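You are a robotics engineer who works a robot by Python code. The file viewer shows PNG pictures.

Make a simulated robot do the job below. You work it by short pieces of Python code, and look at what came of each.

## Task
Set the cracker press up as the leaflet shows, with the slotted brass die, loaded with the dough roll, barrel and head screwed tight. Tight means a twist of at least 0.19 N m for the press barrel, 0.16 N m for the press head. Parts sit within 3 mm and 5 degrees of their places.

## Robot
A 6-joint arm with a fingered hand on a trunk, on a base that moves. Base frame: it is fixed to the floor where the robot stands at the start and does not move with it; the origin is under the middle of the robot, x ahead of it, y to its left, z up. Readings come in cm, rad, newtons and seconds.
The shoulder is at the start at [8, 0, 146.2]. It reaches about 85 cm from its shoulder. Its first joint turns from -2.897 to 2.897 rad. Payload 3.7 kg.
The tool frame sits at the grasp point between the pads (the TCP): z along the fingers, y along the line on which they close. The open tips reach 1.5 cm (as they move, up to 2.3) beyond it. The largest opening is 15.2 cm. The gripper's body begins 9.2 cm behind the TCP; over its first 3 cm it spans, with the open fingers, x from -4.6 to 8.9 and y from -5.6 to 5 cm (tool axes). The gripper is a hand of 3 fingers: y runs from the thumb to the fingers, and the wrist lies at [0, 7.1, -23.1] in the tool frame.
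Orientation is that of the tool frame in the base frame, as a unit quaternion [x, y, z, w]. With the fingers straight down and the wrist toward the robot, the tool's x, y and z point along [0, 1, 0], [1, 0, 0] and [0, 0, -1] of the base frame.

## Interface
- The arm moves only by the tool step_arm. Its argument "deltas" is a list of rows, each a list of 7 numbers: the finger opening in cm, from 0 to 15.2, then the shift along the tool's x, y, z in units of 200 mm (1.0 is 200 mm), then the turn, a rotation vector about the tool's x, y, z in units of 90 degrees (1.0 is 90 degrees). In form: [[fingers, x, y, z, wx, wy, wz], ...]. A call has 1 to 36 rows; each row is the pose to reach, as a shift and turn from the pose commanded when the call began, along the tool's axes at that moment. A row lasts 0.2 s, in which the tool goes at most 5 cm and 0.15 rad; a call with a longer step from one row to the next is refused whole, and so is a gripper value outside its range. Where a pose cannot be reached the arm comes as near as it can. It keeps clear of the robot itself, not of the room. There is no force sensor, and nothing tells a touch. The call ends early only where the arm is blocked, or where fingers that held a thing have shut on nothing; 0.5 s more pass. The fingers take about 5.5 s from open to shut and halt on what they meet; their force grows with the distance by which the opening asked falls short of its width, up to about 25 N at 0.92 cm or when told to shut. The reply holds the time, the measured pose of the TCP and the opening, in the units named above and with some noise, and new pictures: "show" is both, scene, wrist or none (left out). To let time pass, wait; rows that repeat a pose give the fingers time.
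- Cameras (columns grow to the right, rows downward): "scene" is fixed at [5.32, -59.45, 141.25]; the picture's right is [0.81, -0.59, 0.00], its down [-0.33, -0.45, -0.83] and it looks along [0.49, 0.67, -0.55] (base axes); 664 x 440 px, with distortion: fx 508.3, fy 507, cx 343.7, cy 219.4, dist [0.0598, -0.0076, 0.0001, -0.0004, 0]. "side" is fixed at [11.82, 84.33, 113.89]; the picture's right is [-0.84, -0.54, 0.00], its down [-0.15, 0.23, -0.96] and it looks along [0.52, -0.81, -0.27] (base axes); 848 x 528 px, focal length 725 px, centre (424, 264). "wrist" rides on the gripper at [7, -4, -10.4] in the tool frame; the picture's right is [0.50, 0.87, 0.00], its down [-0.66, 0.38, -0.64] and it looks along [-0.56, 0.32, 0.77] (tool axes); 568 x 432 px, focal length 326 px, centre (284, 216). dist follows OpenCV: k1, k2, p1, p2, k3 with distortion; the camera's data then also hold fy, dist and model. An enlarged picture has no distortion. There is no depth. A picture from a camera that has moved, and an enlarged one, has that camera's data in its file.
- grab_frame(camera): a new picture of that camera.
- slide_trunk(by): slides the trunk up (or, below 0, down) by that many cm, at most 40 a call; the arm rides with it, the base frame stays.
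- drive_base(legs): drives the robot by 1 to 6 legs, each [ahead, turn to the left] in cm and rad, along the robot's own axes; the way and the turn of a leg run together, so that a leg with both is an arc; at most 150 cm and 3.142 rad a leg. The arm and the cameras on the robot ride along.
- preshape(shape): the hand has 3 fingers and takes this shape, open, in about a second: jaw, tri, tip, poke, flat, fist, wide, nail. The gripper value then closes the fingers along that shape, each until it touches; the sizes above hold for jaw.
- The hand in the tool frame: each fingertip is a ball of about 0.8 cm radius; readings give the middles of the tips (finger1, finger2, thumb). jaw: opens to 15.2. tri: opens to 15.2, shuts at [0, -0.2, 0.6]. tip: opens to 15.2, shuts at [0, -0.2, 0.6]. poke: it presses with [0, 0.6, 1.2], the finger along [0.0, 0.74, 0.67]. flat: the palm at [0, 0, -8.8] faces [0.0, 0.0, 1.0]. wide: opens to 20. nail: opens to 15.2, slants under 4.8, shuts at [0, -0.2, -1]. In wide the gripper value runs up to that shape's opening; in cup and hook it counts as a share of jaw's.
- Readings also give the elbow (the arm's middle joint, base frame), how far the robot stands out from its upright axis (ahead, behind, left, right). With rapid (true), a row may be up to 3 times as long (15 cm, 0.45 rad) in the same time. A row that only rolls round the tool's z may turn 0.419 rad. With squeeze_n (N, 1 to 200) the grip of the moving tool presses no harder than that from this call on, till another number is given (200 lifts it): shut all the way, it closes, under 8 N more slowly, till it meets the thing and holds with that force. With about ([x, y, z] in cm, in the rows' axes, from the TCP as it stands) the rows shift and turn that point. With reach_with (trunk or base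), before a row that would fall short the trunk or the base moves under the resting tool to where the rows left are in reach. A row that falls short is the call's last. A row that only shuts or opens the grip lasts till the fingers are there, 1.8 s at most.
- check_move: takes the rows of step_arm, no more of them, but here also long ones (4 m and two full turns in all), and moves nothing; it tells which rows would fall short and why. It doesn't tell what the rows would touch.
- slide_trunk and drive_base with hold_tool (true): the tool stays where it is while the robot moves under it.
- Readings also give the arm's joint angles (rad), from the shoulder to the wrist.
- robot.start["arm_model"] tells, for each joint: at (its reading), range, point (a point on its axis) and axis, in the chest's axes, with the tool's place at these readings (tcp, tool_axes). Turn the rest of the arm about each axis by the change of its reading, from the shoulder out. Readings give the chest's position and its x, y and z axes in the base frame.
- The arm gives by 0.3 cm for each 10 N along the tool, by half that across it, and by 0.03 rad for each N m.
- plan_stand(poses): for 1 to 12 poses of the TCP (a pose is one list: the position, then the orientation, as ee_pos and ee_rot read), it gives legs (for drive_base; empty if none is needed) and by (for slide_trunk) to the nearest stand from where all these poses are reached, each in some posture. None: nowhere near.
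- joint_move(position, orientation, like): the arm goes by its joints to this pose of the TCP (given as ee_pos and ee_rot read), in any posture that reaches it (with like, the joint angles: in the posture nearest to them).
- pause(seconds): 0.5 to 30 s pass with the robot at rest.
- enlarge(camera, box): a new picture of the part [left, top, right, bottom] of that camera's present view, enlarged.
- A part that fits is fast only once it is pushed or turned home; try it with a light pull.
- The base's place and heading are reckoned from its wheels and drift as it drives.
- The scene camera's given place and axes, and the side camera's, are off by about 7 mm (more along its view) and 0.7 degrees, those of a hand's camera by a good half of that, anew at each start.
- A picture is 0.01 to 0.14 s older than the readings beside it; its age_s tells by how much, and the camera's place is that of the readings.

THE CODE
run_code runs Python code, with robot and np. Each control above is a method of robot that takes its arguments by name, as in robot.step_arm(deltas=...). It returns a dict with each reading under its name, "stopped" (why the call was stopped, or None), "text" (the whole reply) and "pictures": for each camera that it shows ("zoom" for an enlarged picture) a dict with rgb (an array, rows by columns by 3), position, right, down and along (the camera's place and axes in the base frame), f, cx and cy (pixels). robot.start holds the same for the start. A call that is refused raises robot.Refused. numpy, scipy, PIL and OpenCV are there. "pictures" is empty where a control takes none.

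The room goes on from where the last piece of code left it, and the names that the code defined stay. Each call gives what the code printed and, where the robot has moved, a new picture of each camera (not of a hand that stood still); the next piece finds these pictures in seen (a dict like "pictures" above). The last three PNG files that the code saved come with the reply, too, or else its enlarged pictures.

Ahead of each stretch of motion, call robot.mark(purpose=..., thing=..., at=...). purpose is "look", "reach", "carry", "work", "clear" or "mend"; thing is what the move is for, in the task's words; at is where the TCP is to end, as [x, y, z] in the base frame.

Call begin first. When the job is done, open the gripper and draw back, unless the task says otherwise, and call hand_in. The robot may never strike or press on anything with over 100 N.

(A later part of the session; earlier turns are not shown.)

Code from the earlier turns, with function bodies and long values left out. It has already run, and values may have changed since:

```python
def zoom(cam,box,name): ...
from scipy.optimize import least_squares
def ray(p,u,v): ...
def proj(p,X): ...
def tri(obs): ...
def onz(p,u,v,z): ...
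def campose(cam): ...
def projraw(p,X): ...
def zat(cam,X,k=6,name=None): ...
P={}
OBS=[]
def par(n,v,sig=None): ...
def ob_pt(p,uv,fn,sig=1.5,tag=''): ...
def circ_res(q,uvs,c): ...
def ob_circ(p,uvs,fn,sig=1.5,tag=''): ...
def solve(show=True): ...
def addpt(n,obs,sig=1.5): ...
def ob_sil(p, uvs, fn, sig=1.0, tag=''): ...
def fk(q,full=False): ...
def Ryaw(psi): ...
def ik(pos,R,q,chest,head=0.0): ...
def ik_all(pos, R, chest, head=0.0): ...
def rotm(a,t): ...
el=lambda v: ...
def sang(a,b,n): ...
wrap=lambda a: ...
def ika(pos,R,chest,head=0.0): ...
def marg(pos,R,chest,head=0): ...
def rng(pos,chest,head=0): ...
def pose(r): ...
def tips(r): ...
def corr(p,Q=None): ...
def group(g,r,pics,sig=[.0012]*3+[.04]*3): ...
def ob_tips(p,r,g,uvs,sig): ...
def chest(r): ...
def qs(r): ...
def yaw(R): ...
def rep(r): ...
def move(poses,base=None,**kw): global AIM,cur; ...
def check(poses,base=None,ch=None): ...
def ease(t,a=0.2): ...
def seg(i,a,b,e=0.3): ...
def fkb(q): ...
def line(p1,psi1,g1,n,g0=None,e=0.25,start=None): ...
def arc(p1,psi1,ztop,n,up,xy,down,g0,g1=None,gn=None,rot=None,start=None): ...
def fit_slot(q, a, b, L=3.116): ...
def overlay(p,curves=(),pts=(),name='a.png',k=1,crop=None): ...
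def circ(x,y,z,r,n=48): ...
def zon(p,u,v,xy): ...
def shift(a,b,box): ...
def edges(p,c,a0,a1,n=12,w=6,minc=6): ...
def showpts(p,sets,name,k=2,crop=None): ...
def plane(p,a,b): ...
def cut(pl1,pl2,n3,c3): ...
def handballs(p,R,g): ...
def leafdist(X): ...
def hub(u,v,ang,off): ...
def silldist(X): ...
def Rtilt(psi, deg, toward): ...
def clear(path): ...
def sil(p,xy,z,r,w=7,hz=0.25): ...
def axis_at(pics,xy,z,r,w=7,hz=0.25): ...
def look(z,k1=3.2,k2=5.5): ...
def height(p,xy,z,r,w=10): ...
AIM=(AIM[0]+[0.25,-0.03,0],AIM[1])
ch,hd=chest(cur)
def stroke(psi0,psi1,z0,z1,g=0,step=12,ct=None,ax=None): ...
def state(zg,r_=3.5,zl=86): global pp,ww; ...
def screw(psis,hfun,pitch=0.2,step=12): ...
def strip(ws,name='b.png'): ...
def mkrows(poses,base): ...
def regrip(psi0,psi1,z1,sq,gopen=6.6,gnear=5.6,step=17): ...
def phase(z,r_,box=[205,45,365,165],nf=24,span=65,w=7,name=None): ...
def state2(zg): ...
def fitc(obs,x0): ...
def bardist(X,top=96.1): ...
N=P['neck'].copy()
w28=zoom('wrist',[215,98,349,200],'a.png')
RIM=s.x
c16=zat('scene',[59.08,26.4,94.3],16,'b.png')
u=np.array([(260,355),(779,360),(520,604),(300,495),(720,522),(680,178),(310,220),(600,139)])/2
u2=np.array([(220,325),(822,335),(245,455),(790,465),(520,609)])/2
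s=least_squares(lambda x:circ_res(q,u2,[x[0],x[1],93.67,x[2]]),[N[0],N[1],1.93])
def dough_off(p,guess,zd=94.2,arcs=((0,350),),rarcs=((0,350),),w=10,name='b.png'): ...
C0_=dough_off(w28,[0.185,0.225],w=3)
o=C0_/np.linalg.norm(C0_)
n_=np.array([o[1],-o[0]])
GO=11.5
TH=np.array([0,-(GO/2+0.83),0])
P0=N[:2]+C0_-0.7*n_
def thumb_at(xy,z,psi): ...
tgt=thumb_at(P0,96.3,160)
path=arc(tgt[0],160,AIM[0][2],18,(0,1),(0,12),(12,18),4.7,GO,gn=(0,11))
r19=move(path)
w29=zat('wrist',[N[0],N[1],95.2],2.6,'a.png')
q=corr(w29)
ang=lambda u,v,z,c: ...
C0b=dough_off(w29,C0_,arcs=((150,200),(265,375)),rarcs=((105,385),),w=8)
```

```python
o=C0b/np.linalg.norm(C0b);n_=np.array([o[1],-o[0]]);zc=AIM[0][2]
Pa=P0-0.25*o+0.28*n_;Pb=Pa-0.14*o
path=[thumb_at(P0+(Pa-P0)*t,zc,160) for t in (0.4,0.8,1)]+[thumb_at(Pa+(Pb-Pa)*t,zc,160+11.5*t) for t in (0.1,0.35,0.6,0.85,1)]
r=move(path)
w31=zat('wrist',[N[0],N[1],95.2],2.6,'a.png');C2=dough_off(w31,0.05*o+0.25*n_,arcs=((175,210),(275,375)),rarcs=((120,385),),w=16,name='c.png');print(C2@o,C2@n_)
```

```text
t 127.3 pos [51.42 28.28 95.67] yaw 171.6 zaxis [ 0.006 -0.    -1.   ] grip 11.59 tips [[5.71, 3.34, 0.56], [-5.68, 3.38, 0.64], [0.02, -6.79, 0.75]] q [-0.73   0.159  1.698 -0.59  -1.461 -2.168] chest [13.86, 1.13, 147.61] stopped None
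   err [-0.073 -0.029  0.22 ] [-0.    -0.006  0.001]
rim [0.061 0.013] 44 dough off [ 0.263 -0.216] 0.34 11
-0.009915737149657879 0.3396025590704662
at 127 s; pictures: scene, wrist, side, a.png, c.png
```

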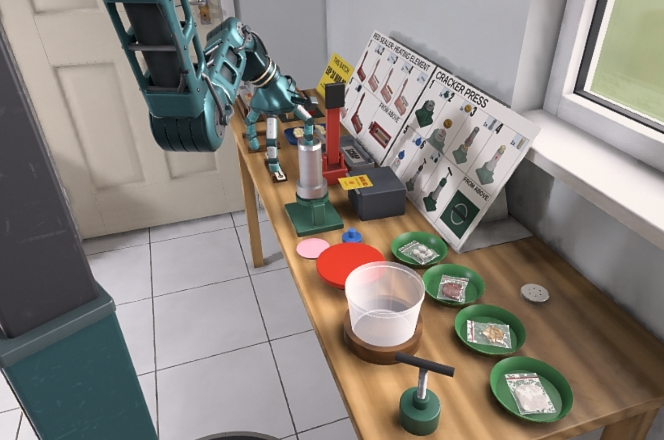

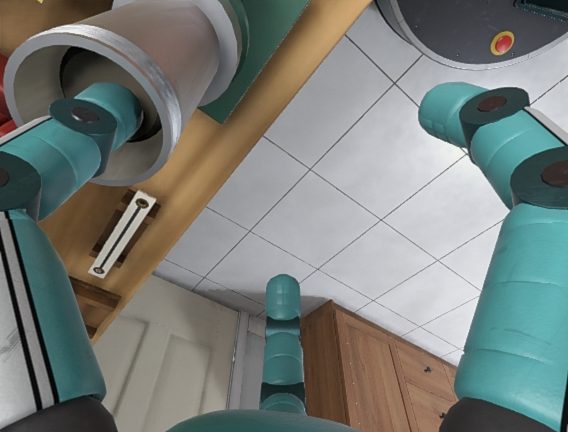

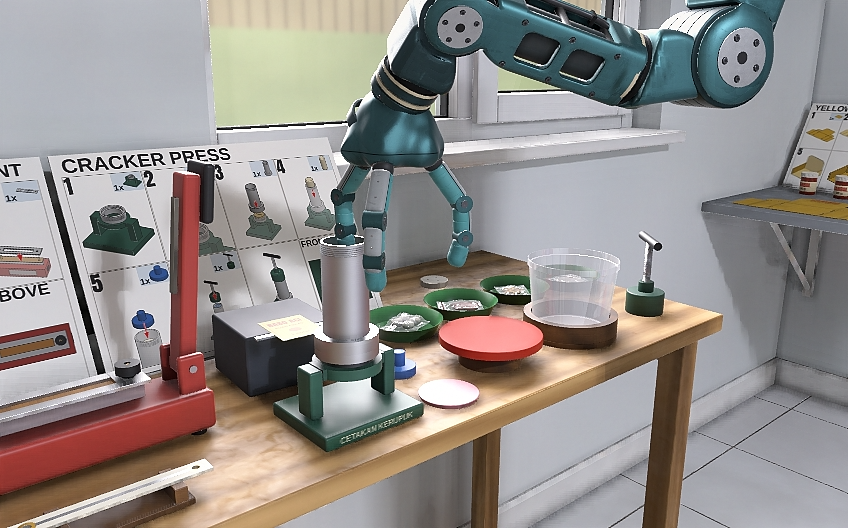

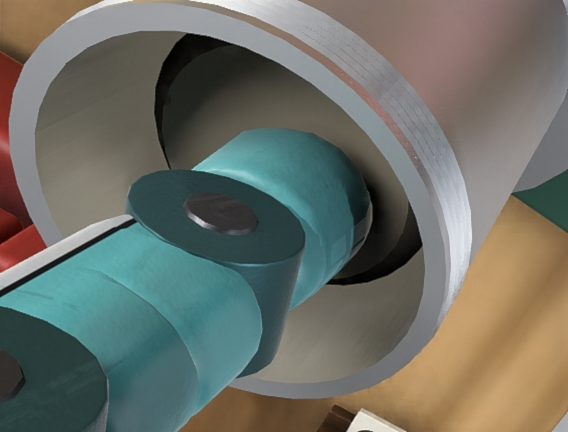

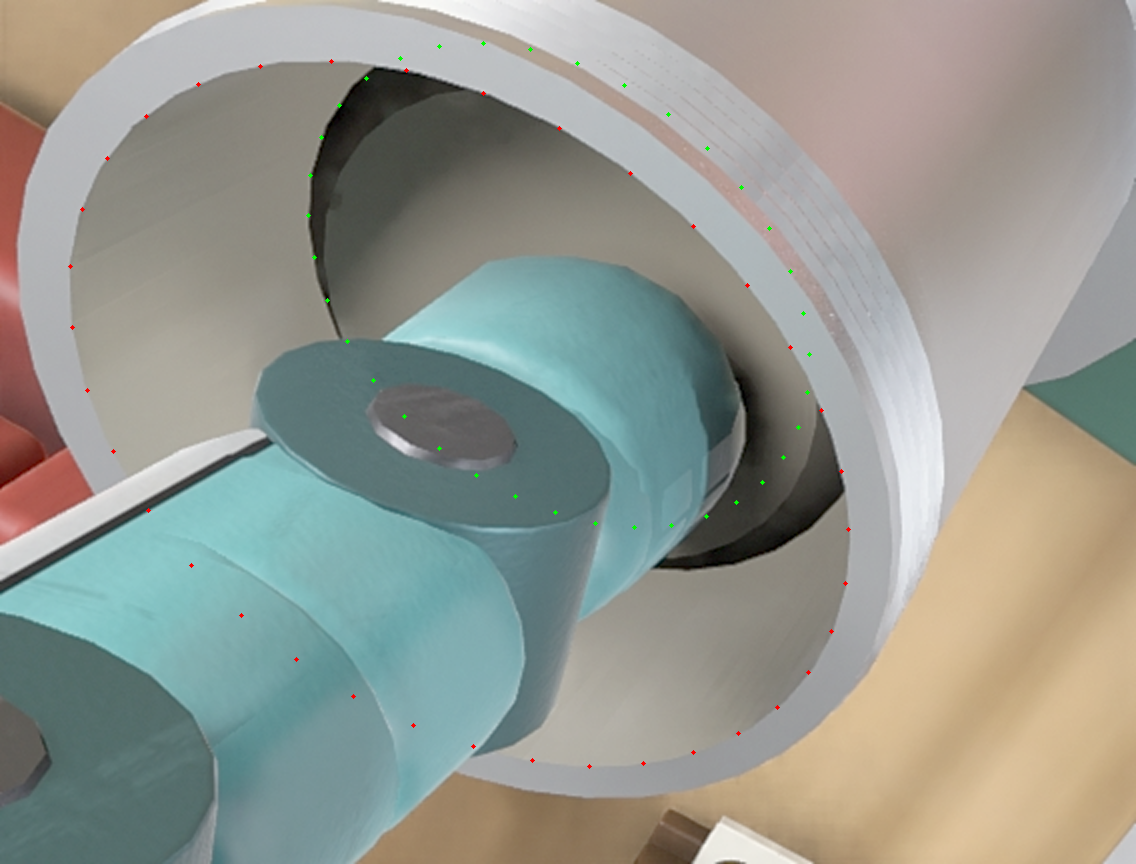

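```python
def dough_man(p,u,rim,zd=94.2):
    q=corr(p);u=np.array(u)/2
    s=least_squares(lambda x:circ_res(q,u,[x[0],x[1],zd,1.65]),N[:2]);c=s.x-N[:2]-rim;print(c,'o',c@o,'n',c@n_,s.fun.round(1));return c
for zd in (94.2,94.24): C2=dough_man(w31,[(326,240),(345,160),(400,108),(450,92),(815,400),(800,470),(750,535),(700,555)],np.array([0.061,0.013]),zd)
```

```text
[0.182 0.035] o 0.13932302184389778 n 0.12287715323648114 [ 1.5 -0.6 -0.9 -0.3  0.6  1.  -1.5 -0.9]
[0.168 0.018] o 0.11690406245484937 n 0.12219711258050622 [ 2.  -0.2 -0.6 -0.1  0.9  1.4 -0.9 -0.3]
at 127 s; pictures: none, as the robot has not moved
```

```python
p,R=AIM
r=move([(p+[0,0,d],R,GO) for d in (0.12,0.25,0.4,0.7,1.0)])
w32=zat('wrist',[N[0],N[1],95.2],2.6,'a.png');C3=dough_off(w32,0.13*o,arcs=((150,205),(300,375)),rarcs=((120,385),),w=7,name='c.png');print(C3@o,C3@n_)
```

```text
t 128.7 pos [51.54 28.14 96.5 ] yaw 171.4 zaxis [ 0.  0. -1.] grip 11.56 tips [[5.71, 3.34, 0.56], [-5.68, 3.38, 0.64], [-0.01, -6.62, 0.6]] q [-0.724  0.168  1.723 -0.583 -1.491 -2.19 ] chest [14.17, 1.18, 147.86] stopped None
   err [ 0.047 -0.169  0.05 ] [ 0.     0.    -0.002]
rim [ 0.034 -0.025] 39 dough off [0.141 0.088] 0.166 20
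0.15552089135471628 0.05810746273386015
at 129 s; pictures: scene, wrist, side, a.png, c.png
```

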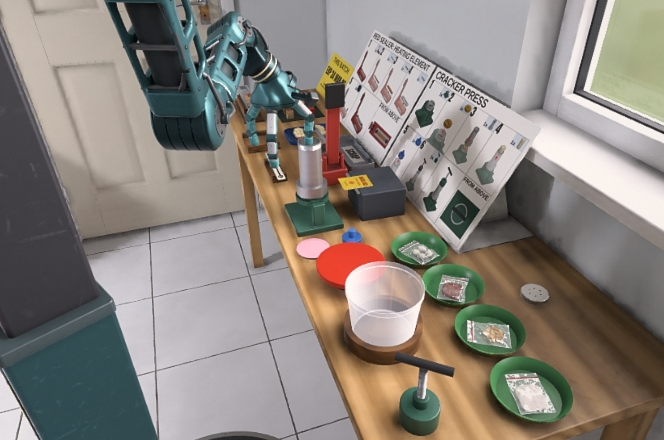

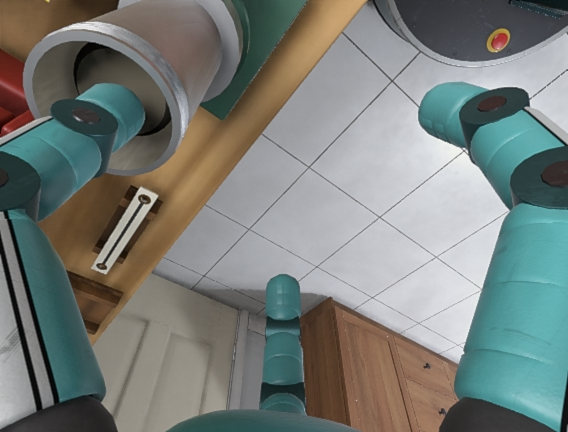

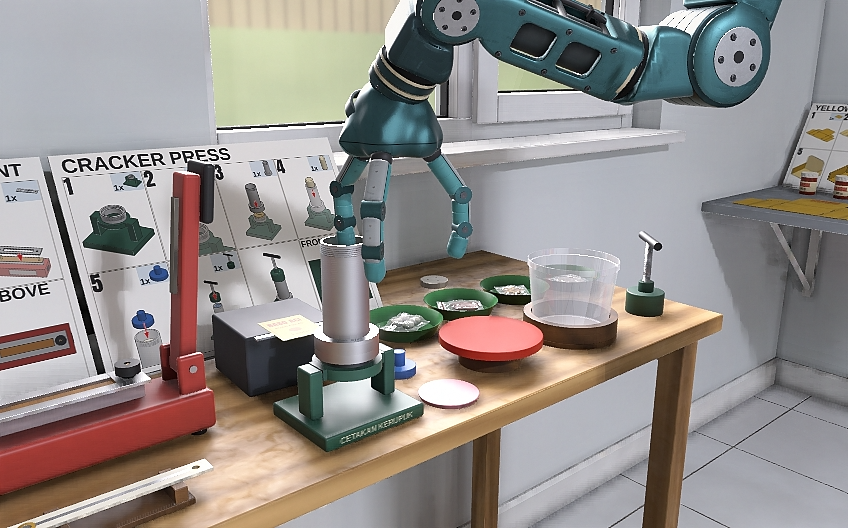

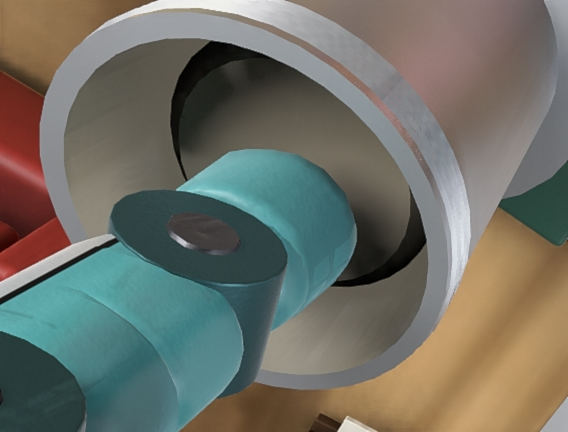

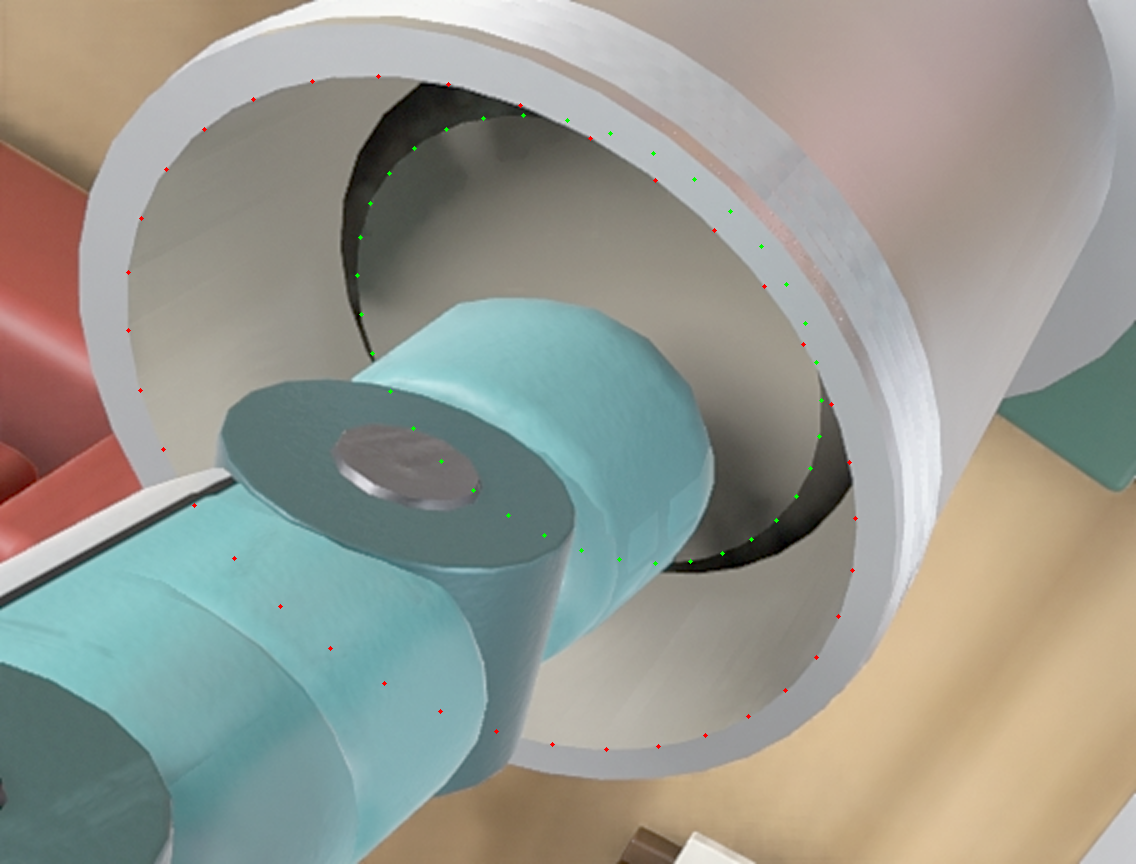

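```python
SD=solve(False);K=P['piston'].copy();print(K,P['piston_z'],P['neck']-N);N=P['neck'].copy()
path=arc([K[0]-0.05,K[1]+0.03,81.8],148,100.0,23,(0,4),(3,14),(11,23),GO,3.0,gn=(3,19),rot=(4,18))
print([round(float(min(bardist(X)-b for X,b in handballs(p,R,g))),1) for p,R,g in path])
print(marg([K[0],K[1],78.8],Ryaw(148),ch,hd))
check(path)
assert marg([K[0],K[1],78.8],Ryaw(148),ch,hd)>0.05 and min(min(bardist(X)-b for X,b in handballs(p,R,g)) for p,R,g in path[3:])>1.2
robot.mark(purpose='reach',thing='piston',at=[K[0],K[1],78.9])
r20=move(path)
w33=zat('wrist',K,2.5,'a.png');group('g20',r20,[w33]);print(proj(corr(w33),K))
```

```text
[60.245 14.419 78.986] [77.198] [ 0.  0. -0.]
[-0.7, 0.5, 1.8, 2.3, 2.3, 2.3, 2.8, 2.9, 2.5, 2.7, 3.7, 4.7, 5.1, 4.8, 4.5, 3.8, 3.7, 3.8, 4.0, 3.8, 3.0, 2.7, 2.7]
0.40264024926742387
23 rows; max step 2.17 cm 0.037 rad margins [0.5  0.46 0.43 0.41 0.42 0.43 0.44 0.45 0.46 0.47 0.48 0.49 0.52 0.55
 0.6  0.65 0.7  0.77 0.84 0.78 0.69 0.64 0.62]
every row is in reach
fingertips at the last pose, as now bent (base frame): [[54.3, 11.3, 81.2], [60.4, 21.0, 81.2], [65.7, 10.9, 81.2]]
t 133.8 pos [60.23 14.58 81.74] yaw 148.1 zaxis [-0.002  0.003 -1.   ] grip 3.03 tips [[1.84, 1.15, 0.55], [-1.91, 1.15, 0.63], [0.06, -2.28, 0.66]] q [-0.307  0.248  1.044 -0.7   -1.002 -1.826] chest [14.17, 1.18, 147.86] stopped None
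   err [ 0.035  0.131 -0.06 ] [0.004 0.002 0.001]
[283.7  207.45]
at 134 s; pictures: scene, wrist, side, a.png
```

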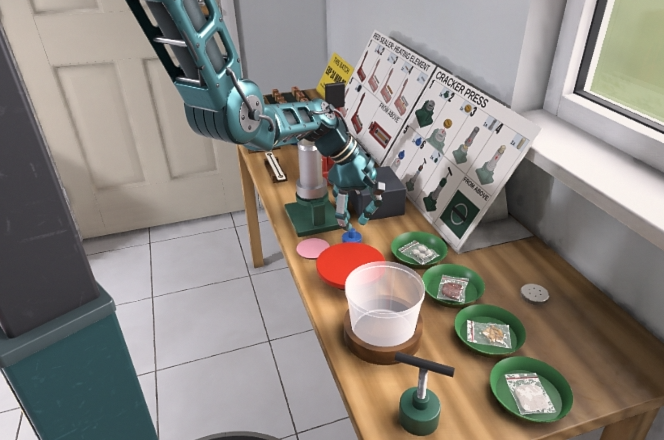

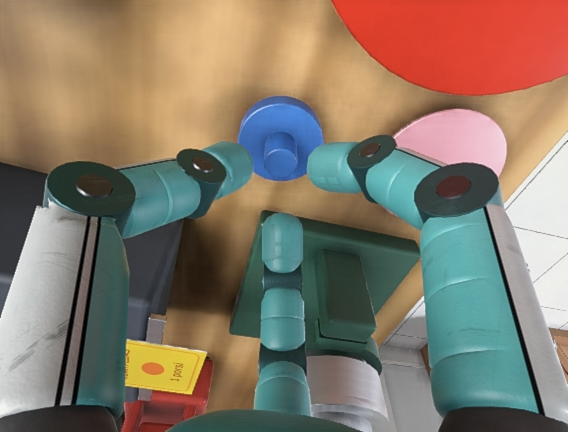

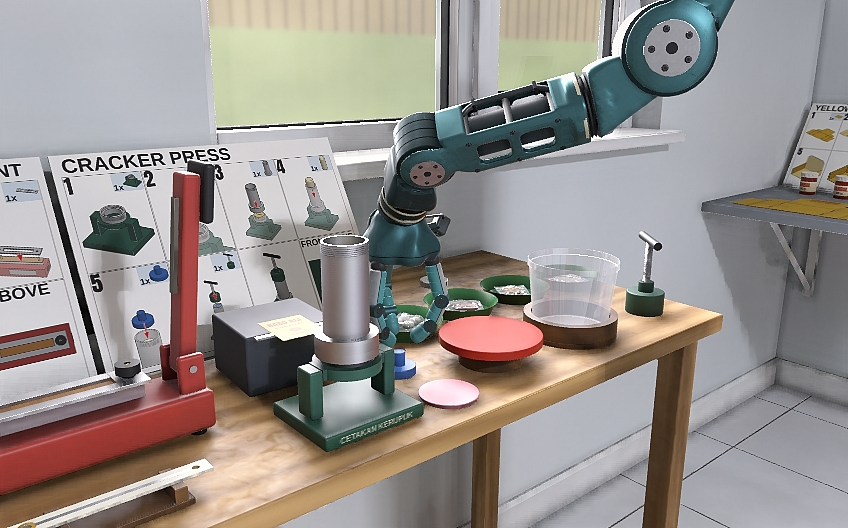

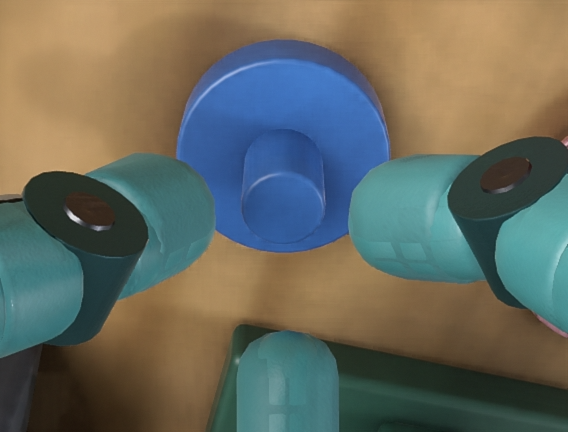

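```python
p=np.array([K[0]-0.03,K[1]-0.11,78.9])
path=line(p,148,2.5,5,g0=3.0)
r=move(path+[(p,AIM[1],0),(p,AIM[1],0)],squeeze_n=4)
w34=zoom('wrist',[190,90,378,233],'c.png');w34['cam']='wrist';s25=zat('side',[61,13.5,77],6,'a.png');c17=zat('scene',[61,13.5,77],10,'b.png')
```

```text
t 136.2 pos [60.11 14.31 78.82] yaw 148.1 zaxis [-0.002  0.003 -1.   ] grip 1.0 tips [[1.33, 0.76, 0.58], [-1.27, 0.64, 0.74], [-0.05, -1.42, 0.66]] q [-0.302  0.305  0.829 -0.775 -0.883 -1.702] chest [14.17, 1.19, 147.86] stopped None
   err [-0.105  0.001 -0.08 ] [0.004 0.002 0.001]
at 136 s; pictures: scene, wrist, side, c.png, a.png, b.png
```

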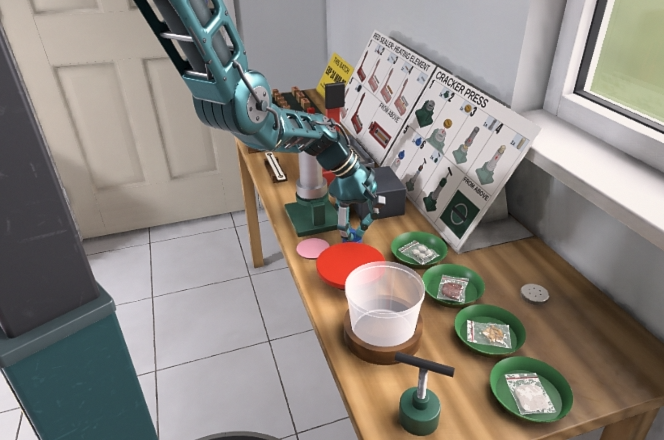

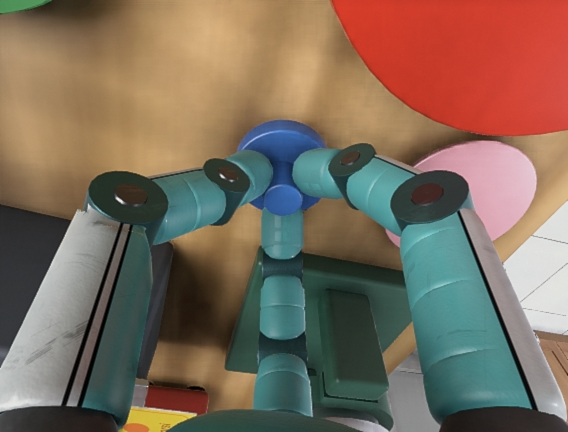

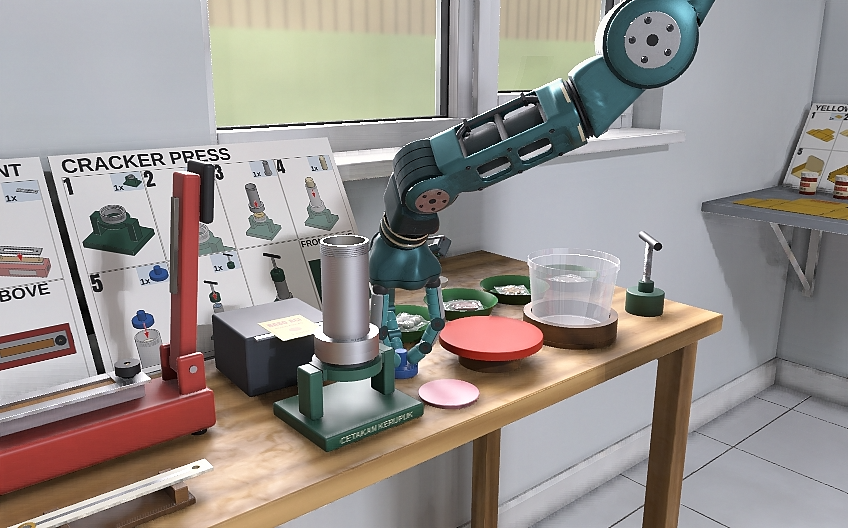

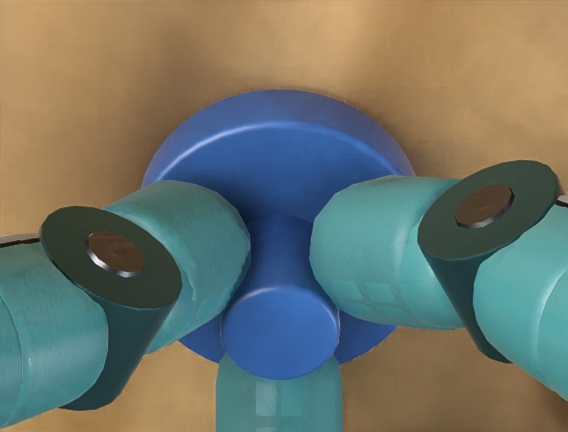

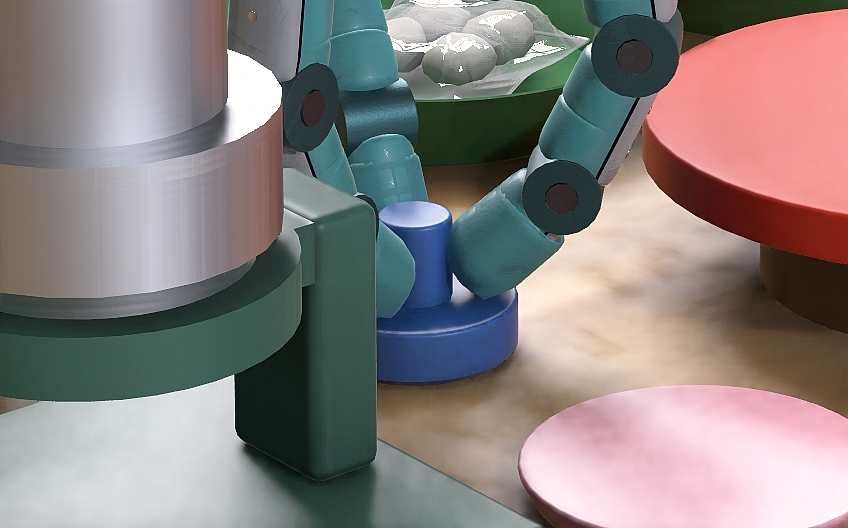

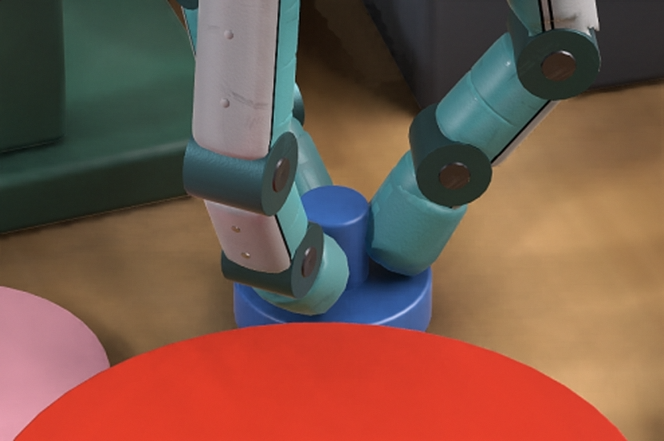

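```python
robot.mark(purpose='carry',thing='piston',at=[N[0],N[1],97.4])
path=arc([N[0],N[1],99.7],160,100.8,25,(0,17),(14,25),(21,25),0,rot=(3,20))
r21=move(path)
w35=zoom('wrist',[190,90,378,233],'c.png');w35['cam']='wrist';print(shift(w34,w35,(215,270,345,385)))
pp=look(97.2,6,10)
for z,r_ in ((94.3,2.52),(97.3,2.19),(97.6,2.19)): axis_at(pp,N,z,r_,12,0.2)
```

```text
t 141.7 pos [58.41 27.12 99.62] yaw 160.0 zaxis [-0.003  0.    -1.   ] grip 1.01 tips [[1.21, 0.68, 0.63], [-1.27, 0.64, 0.74], [-0.05, -1.42, 0.66]] q [-0.592  0.34   1.595 -0.604 -1.566 -2.166] chest [14.17, 1.18, 147.86] stopped None
   err [ 0.023 -0.03  -0.08 ] [0.    0.003 0.001]
[-0.346 -0.342  0.784]
z 94.3 off [-0.006  0.002] lateral [0.003, -0.007] r [2.52, 2.52] [[20, 49], [29, 101]]
z 97.3 off [-0.004 -0.011] lateral [0.01, 0.002] r [2.19, 2.2] [[26, 40], [51, 52]]
z 97.6 off [0.002 0.003] lateral [-0.003, -0.0] r [2.2, 2.2] [[68, 46], [67, 55]]
at 142 s; pictures: scene, wrist, side, c.png, a.png, b.png
```

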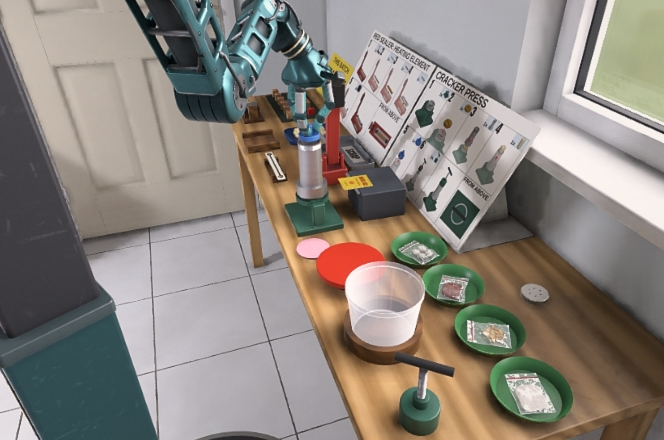

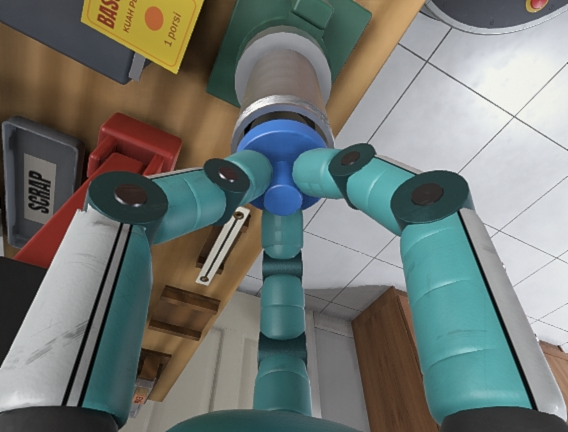

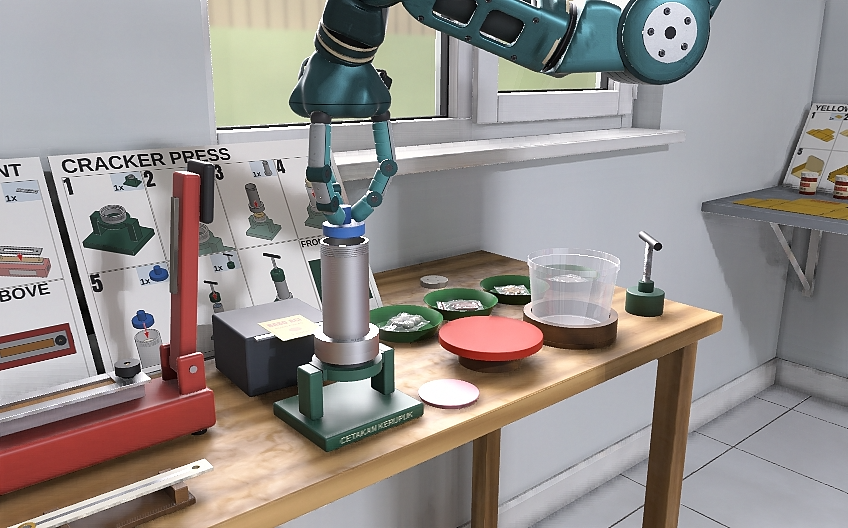

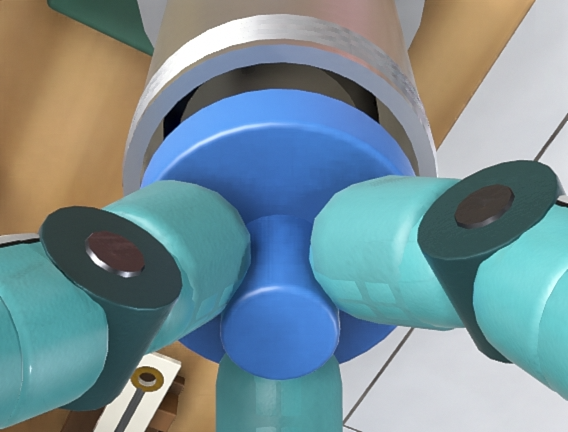

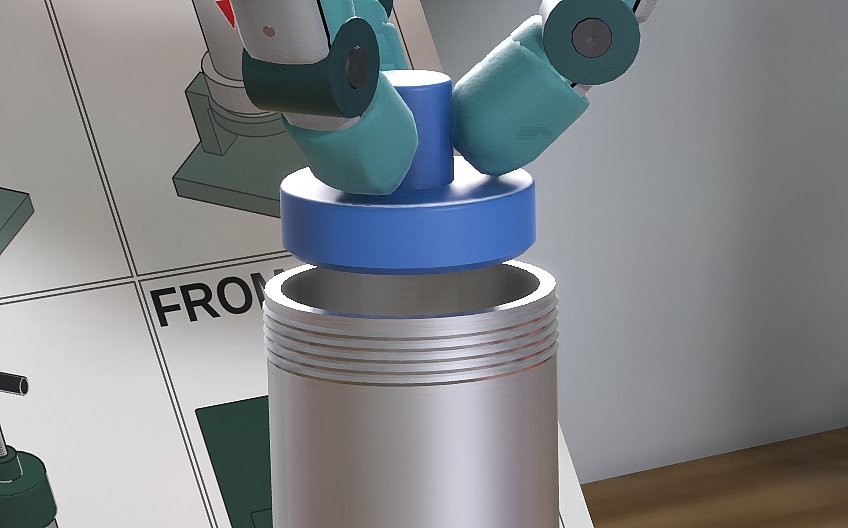

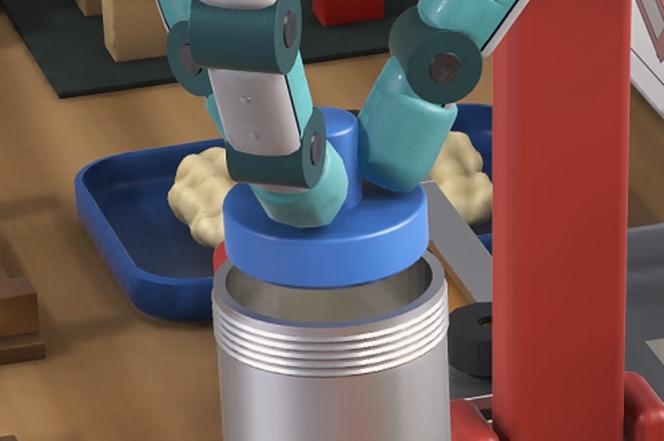

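```python
p=AIM[0]+[0,0,-2.18]
r=move(line(p,160,0,7))
w36=zoom('wrist',[190,90,378,233],'c.png');w36['cam']='wrist';sh=shift(w35,w36,(215,270,345,385));print(sh)
pp=look(96.5,6,10)
if not r['stopped'] and r['ee_pos'][2]-p[2]<0.12 and np.abs(sh[:2]).max()<6:
    robot.mark(purpose='clear',thing='piston',at=list(p+[0,0,3]))
    r22=move([(p,AIM[1],2.0),(p+[0,0,0.2],AIM[1],2.4),(p+[0,0,0.8],AIM[1],2.9),(p+[0,0,1.8],AIM[1],3.4),(p+[0,0,3],AIM[1],3.9)])
    pp=look(96.5,6,10);w37=zoom('wrist',[190,70,378,213],'c.png');w37['cam']='wrist'
```

```text
t 143.6 pos [58.21 27.26 97.52] yaw 160.0 zaxis [-0.003  0.    -1.   ] grip 0.96 tips [[1.21, 0.68, 0.63], [-1.27, 0.64, 0.74], [-0.05, -1.42, 0.66]] q [-0.593  0.325  1.536 -0.606 -1.504 -2.122] chest [14.19, 1.21, 147.86] stopped None
   err [-0.177  0.11   0.   ] [0.    0.003 0.001]
[-2.345  3.487  0.866]
t 145.9 pos [ 58.27  27.13 100.49] yaw 160.0 zaxis [-0.001  0.002 -1.   ] grip 3.89 tips [[2.38, 1.35, 0.63], [-2.42, 1.36, 0.58], [0.0, -2.75, 0.62]] q [-0.59   0.34   1.627 -0.604 -1.59  -2.185] chest [14.17, 1.18, 147.86] stopped None
   err [-0.117 -0.02  -0.03 ] [0.002 0.001 0.001]
at 146 s; pictures: scene, wrist, side, a.png, b.png, c.png
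```

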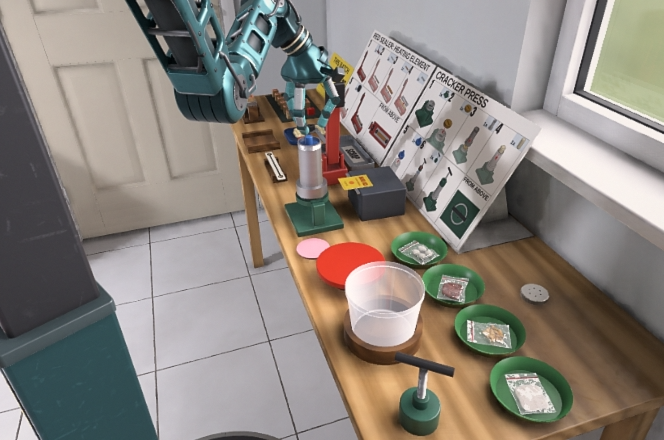

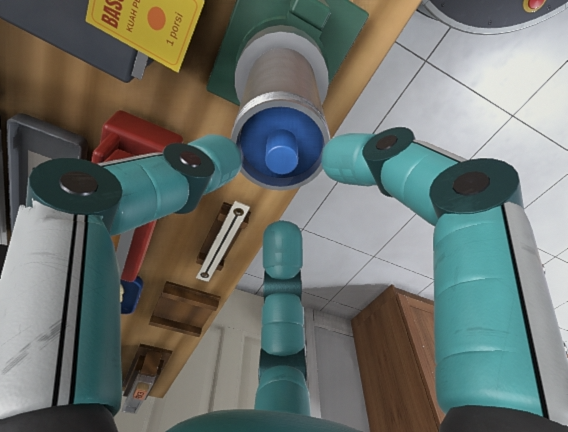

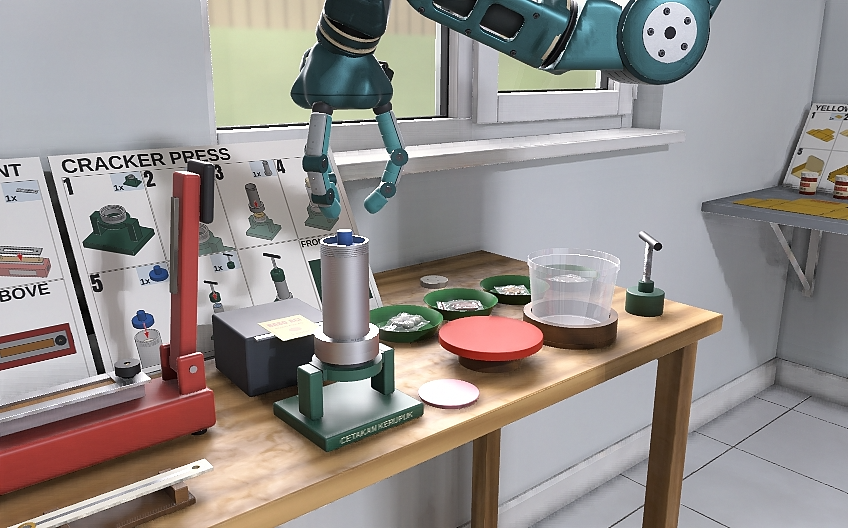

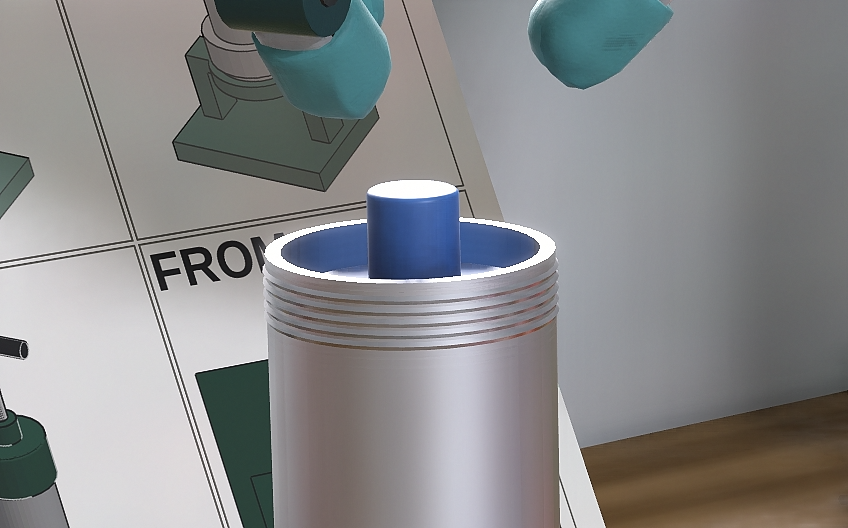

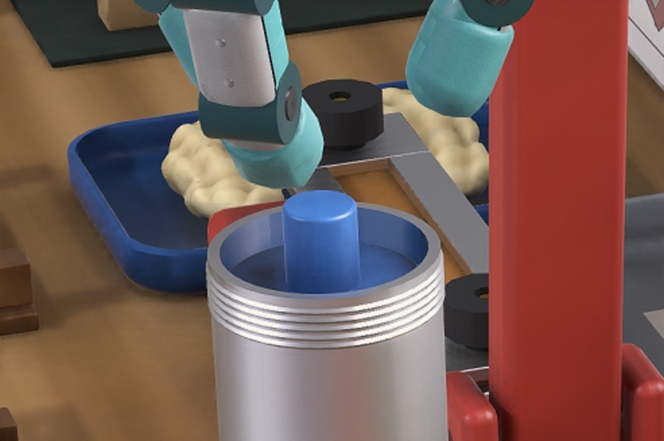

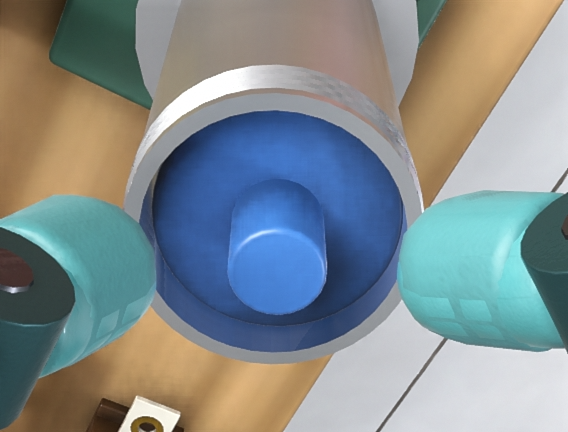

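```python
print('knob top',tri([(corr(pp[0]),412.5,189),(corr(pp[1]),319.5,205.5),(corr(w37),277.5,273)]))
Tm=(P['Tend1']+P['Tend2'])/2;d=P['Tend1']-P['Tend2'];ba=np.degrees(np.arctan2(d[1],d[0]));print(Tm,P['head'],ba)
CB=np.array([0,-0.48,0]);psiH=ba-90
tgt=np.r_[P['head'],91.8]-Ryaw(psiH)@CB
path=arc(tgt,psiH,101,22,(0,3),(0,20),(8,22),3.9,4.2,rot=(1,22))
check(path)
assert min(marg(p,R,ch,hd) for p,R,g in path)>0.04
robot.mark(purpose='reach',thing='press head',at=[tgt[0],tgt[1],88.0])
r23=move(path)
w38=zat('wrist',Tm-[0,0,2],1.7,'c.png');group('g23',r23,[w38])
s26=zat('side',Tm+[0.5,-1.3,-5],6,'a.png');c18=zat('scene',Tm+[0.5,-1.3,-5],4.5,'b.png')
print(proj(corr(w38),P['Tend1']),proj(corr(w38),P['Tend2']))
```

```text
knob top (array([58.288, 27.168, 97.201]), [0.01, 0.05, 0.05])
[ 41.263 -27.242  87.588] [ 41.244 -27.249] 123.04133584737914
22 rows; max step 4.16 cm 0.132 rad margins [0.41 0.4  0.36 0.32 0.27 0.21 0.17 0.14 0.12 0.13 0.15 0.18 0.22 0.26
 0.28 0.29 0.29 0.27 0.25 0.23 0.21 0.2 ]
every row is in reach
fingertips at the last pose, as now bent (base frame): [[41.5, -24.2, 91.3], [44.1, -28.3, 91.3], [39.3, -28.5, 91.3]]
t 150.6 pos [ 41.51 -27.11  91.88] yaw 32.9 zaxis [-0.002  0.001 -1.   ] grip 4.14 tips [[2.45, 1.41, 0.58], [-2.52, 1.39, 0.57], [-0.02, -2.8, 0.58]] q [ 0.932  0.187  1.52  -0.707 -1.812 -1.499] chest [14.16, 1.15, 147.86] stopped None
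   err [-0.136 -0.123  0.08 ] [ 0.001  0.002 -0.003]
[360.288 116.63 ] [224.572 335.823]
at 151 s; pictures: scene, wrist, side, c.png, a.png, b.png
```

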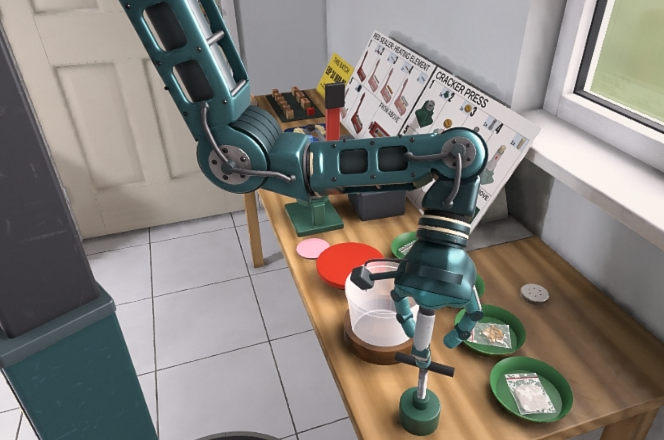

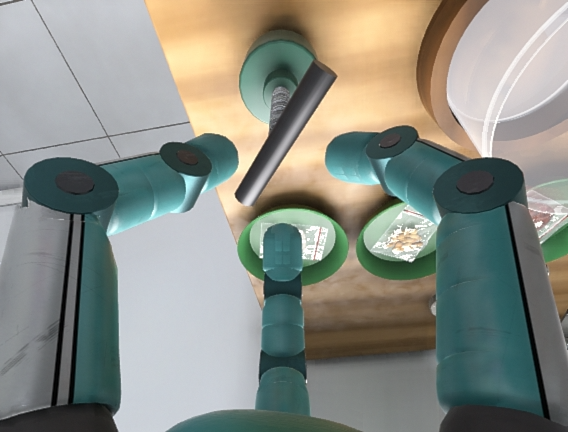

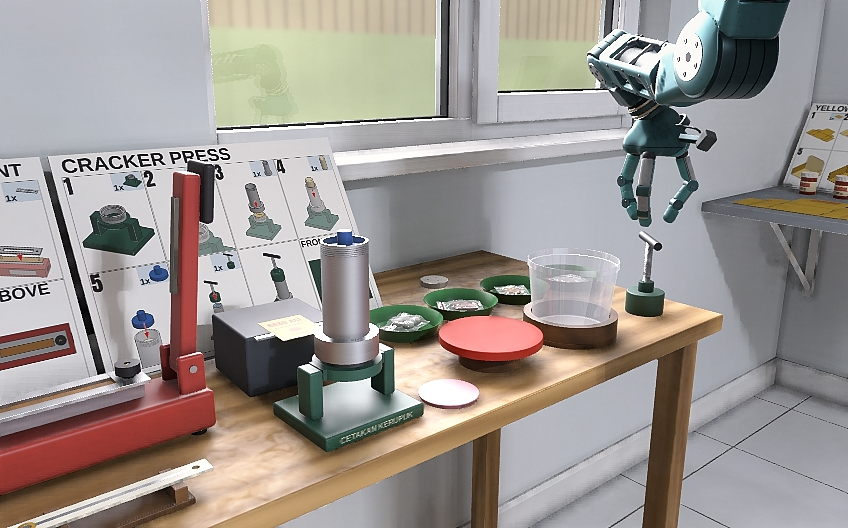

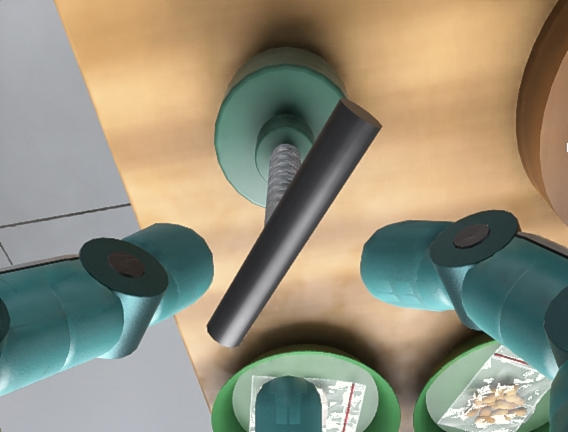

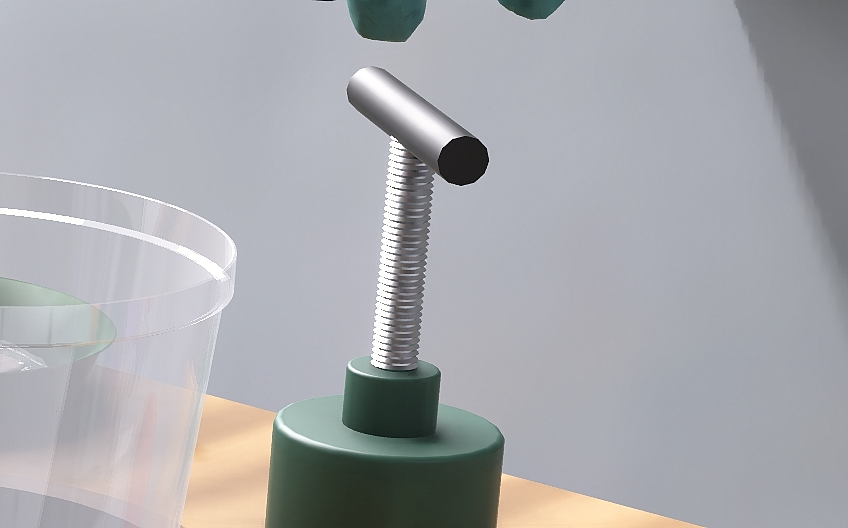

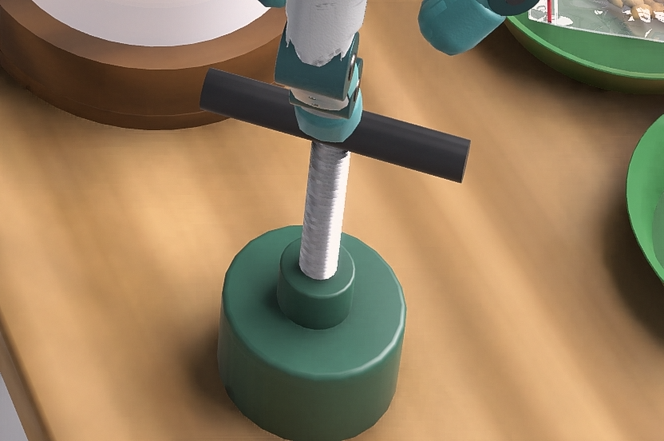

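```python
addpt('Tend1',[(w38,362,113),(s26,463,160),(c18,203.5,88)],1.2);addpt('Tend2',[(w38,223,335),(c18,466,161)],1.2)
OBS.append(('headmid',lambda Q:((Q['Tend1']+Q['Tend2'])[:2]/2-Q['head'])/0.02))
SD=solve(False)
Tm=(P['Tend1']+P['Tend2'])/2;d=P['Tend1']-P['Tend2'];ba=np.degrees(np.arctan2(d[1],d[0]));print(Tm,d,ba,P['g23'],P['neck']-N);N=P['neck'].copy()
CB=np.array([0,-0.55,0]);psiH=ba-90+0.1
p=np.r_[Tm[:2],Tm[2]+0.47]-Ryaw(psiH)@CB-np.array([-0.1,-0.1,0.05])
path=line(p,psiH,4.6,6)
r=move(path+[(p,Ryaw(psiH),3.2),(p,Ryaw(psiH),0),(p,Ryaw(psiH),0)],squeeze_n=7)
w39=zoom('wrist',[170,50,398,270],'c.png');w39['cam']='wrist'
s27=zat('side',Tm+[0.5,-1.3,-6],5,'a.png');c19=zat('scene',Tm+[0.5,-1.3,-6],4.5,'b.png')
for z,r_ in ((77.7,2.94),(80.1,1.2),(82,0.57),(84.5,0.57)): axis_at([s27,c19],Tm,z,r_,10,0.3)
```

```text
[ 41.213 -27.207  87.635] [-4.349  6.78  -0.017] 122.68104879683905 [ 0.    -0.     0.     0.011 -0.004 -0.002] [-0.01   0.004  0.02 ]
t 155.1 pos [ 41.73 -26.72  88.08] yaw 32.5 zaxis [-0.006  0.001 -1.   ] grip 1.07 tips [[0.63, 0.44, 0.64], [-0.66, 0.47, 0.58], [-0.02, -2.07, 0.58]] q [ 0.923  0.195  1.367 -0.688 -1.709 -1.393] chest [14.17, 1.15, 147.86] stopped None
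   err [-0.046  0.089  0.025] [ 0.001  0.006 -0.005]
z 77.7 off [-0.037 -0.016] lateral [0.04, -0.013] r [2.94, 2.95] [[73, 112], [33, 41]]
z 80.1 off [-0.104 -0.034] lateral [0.11, -0.044] r [1.19, 1.13] [[67, 102], [12, 21]]
z 82 off [-0.129 -0.106] lateral [0.152, -0.006] r [0.58, 0.6] [[43, 56], [40, 114]]
z 84.5 off [-0.22  -0.029] lateral [0.22, -0.124] r [0.57, 0.72] [[44, 56], [11, 36]]
at 155 s; pictures: scene, wrist, side, c.png, a.png, b.png
```

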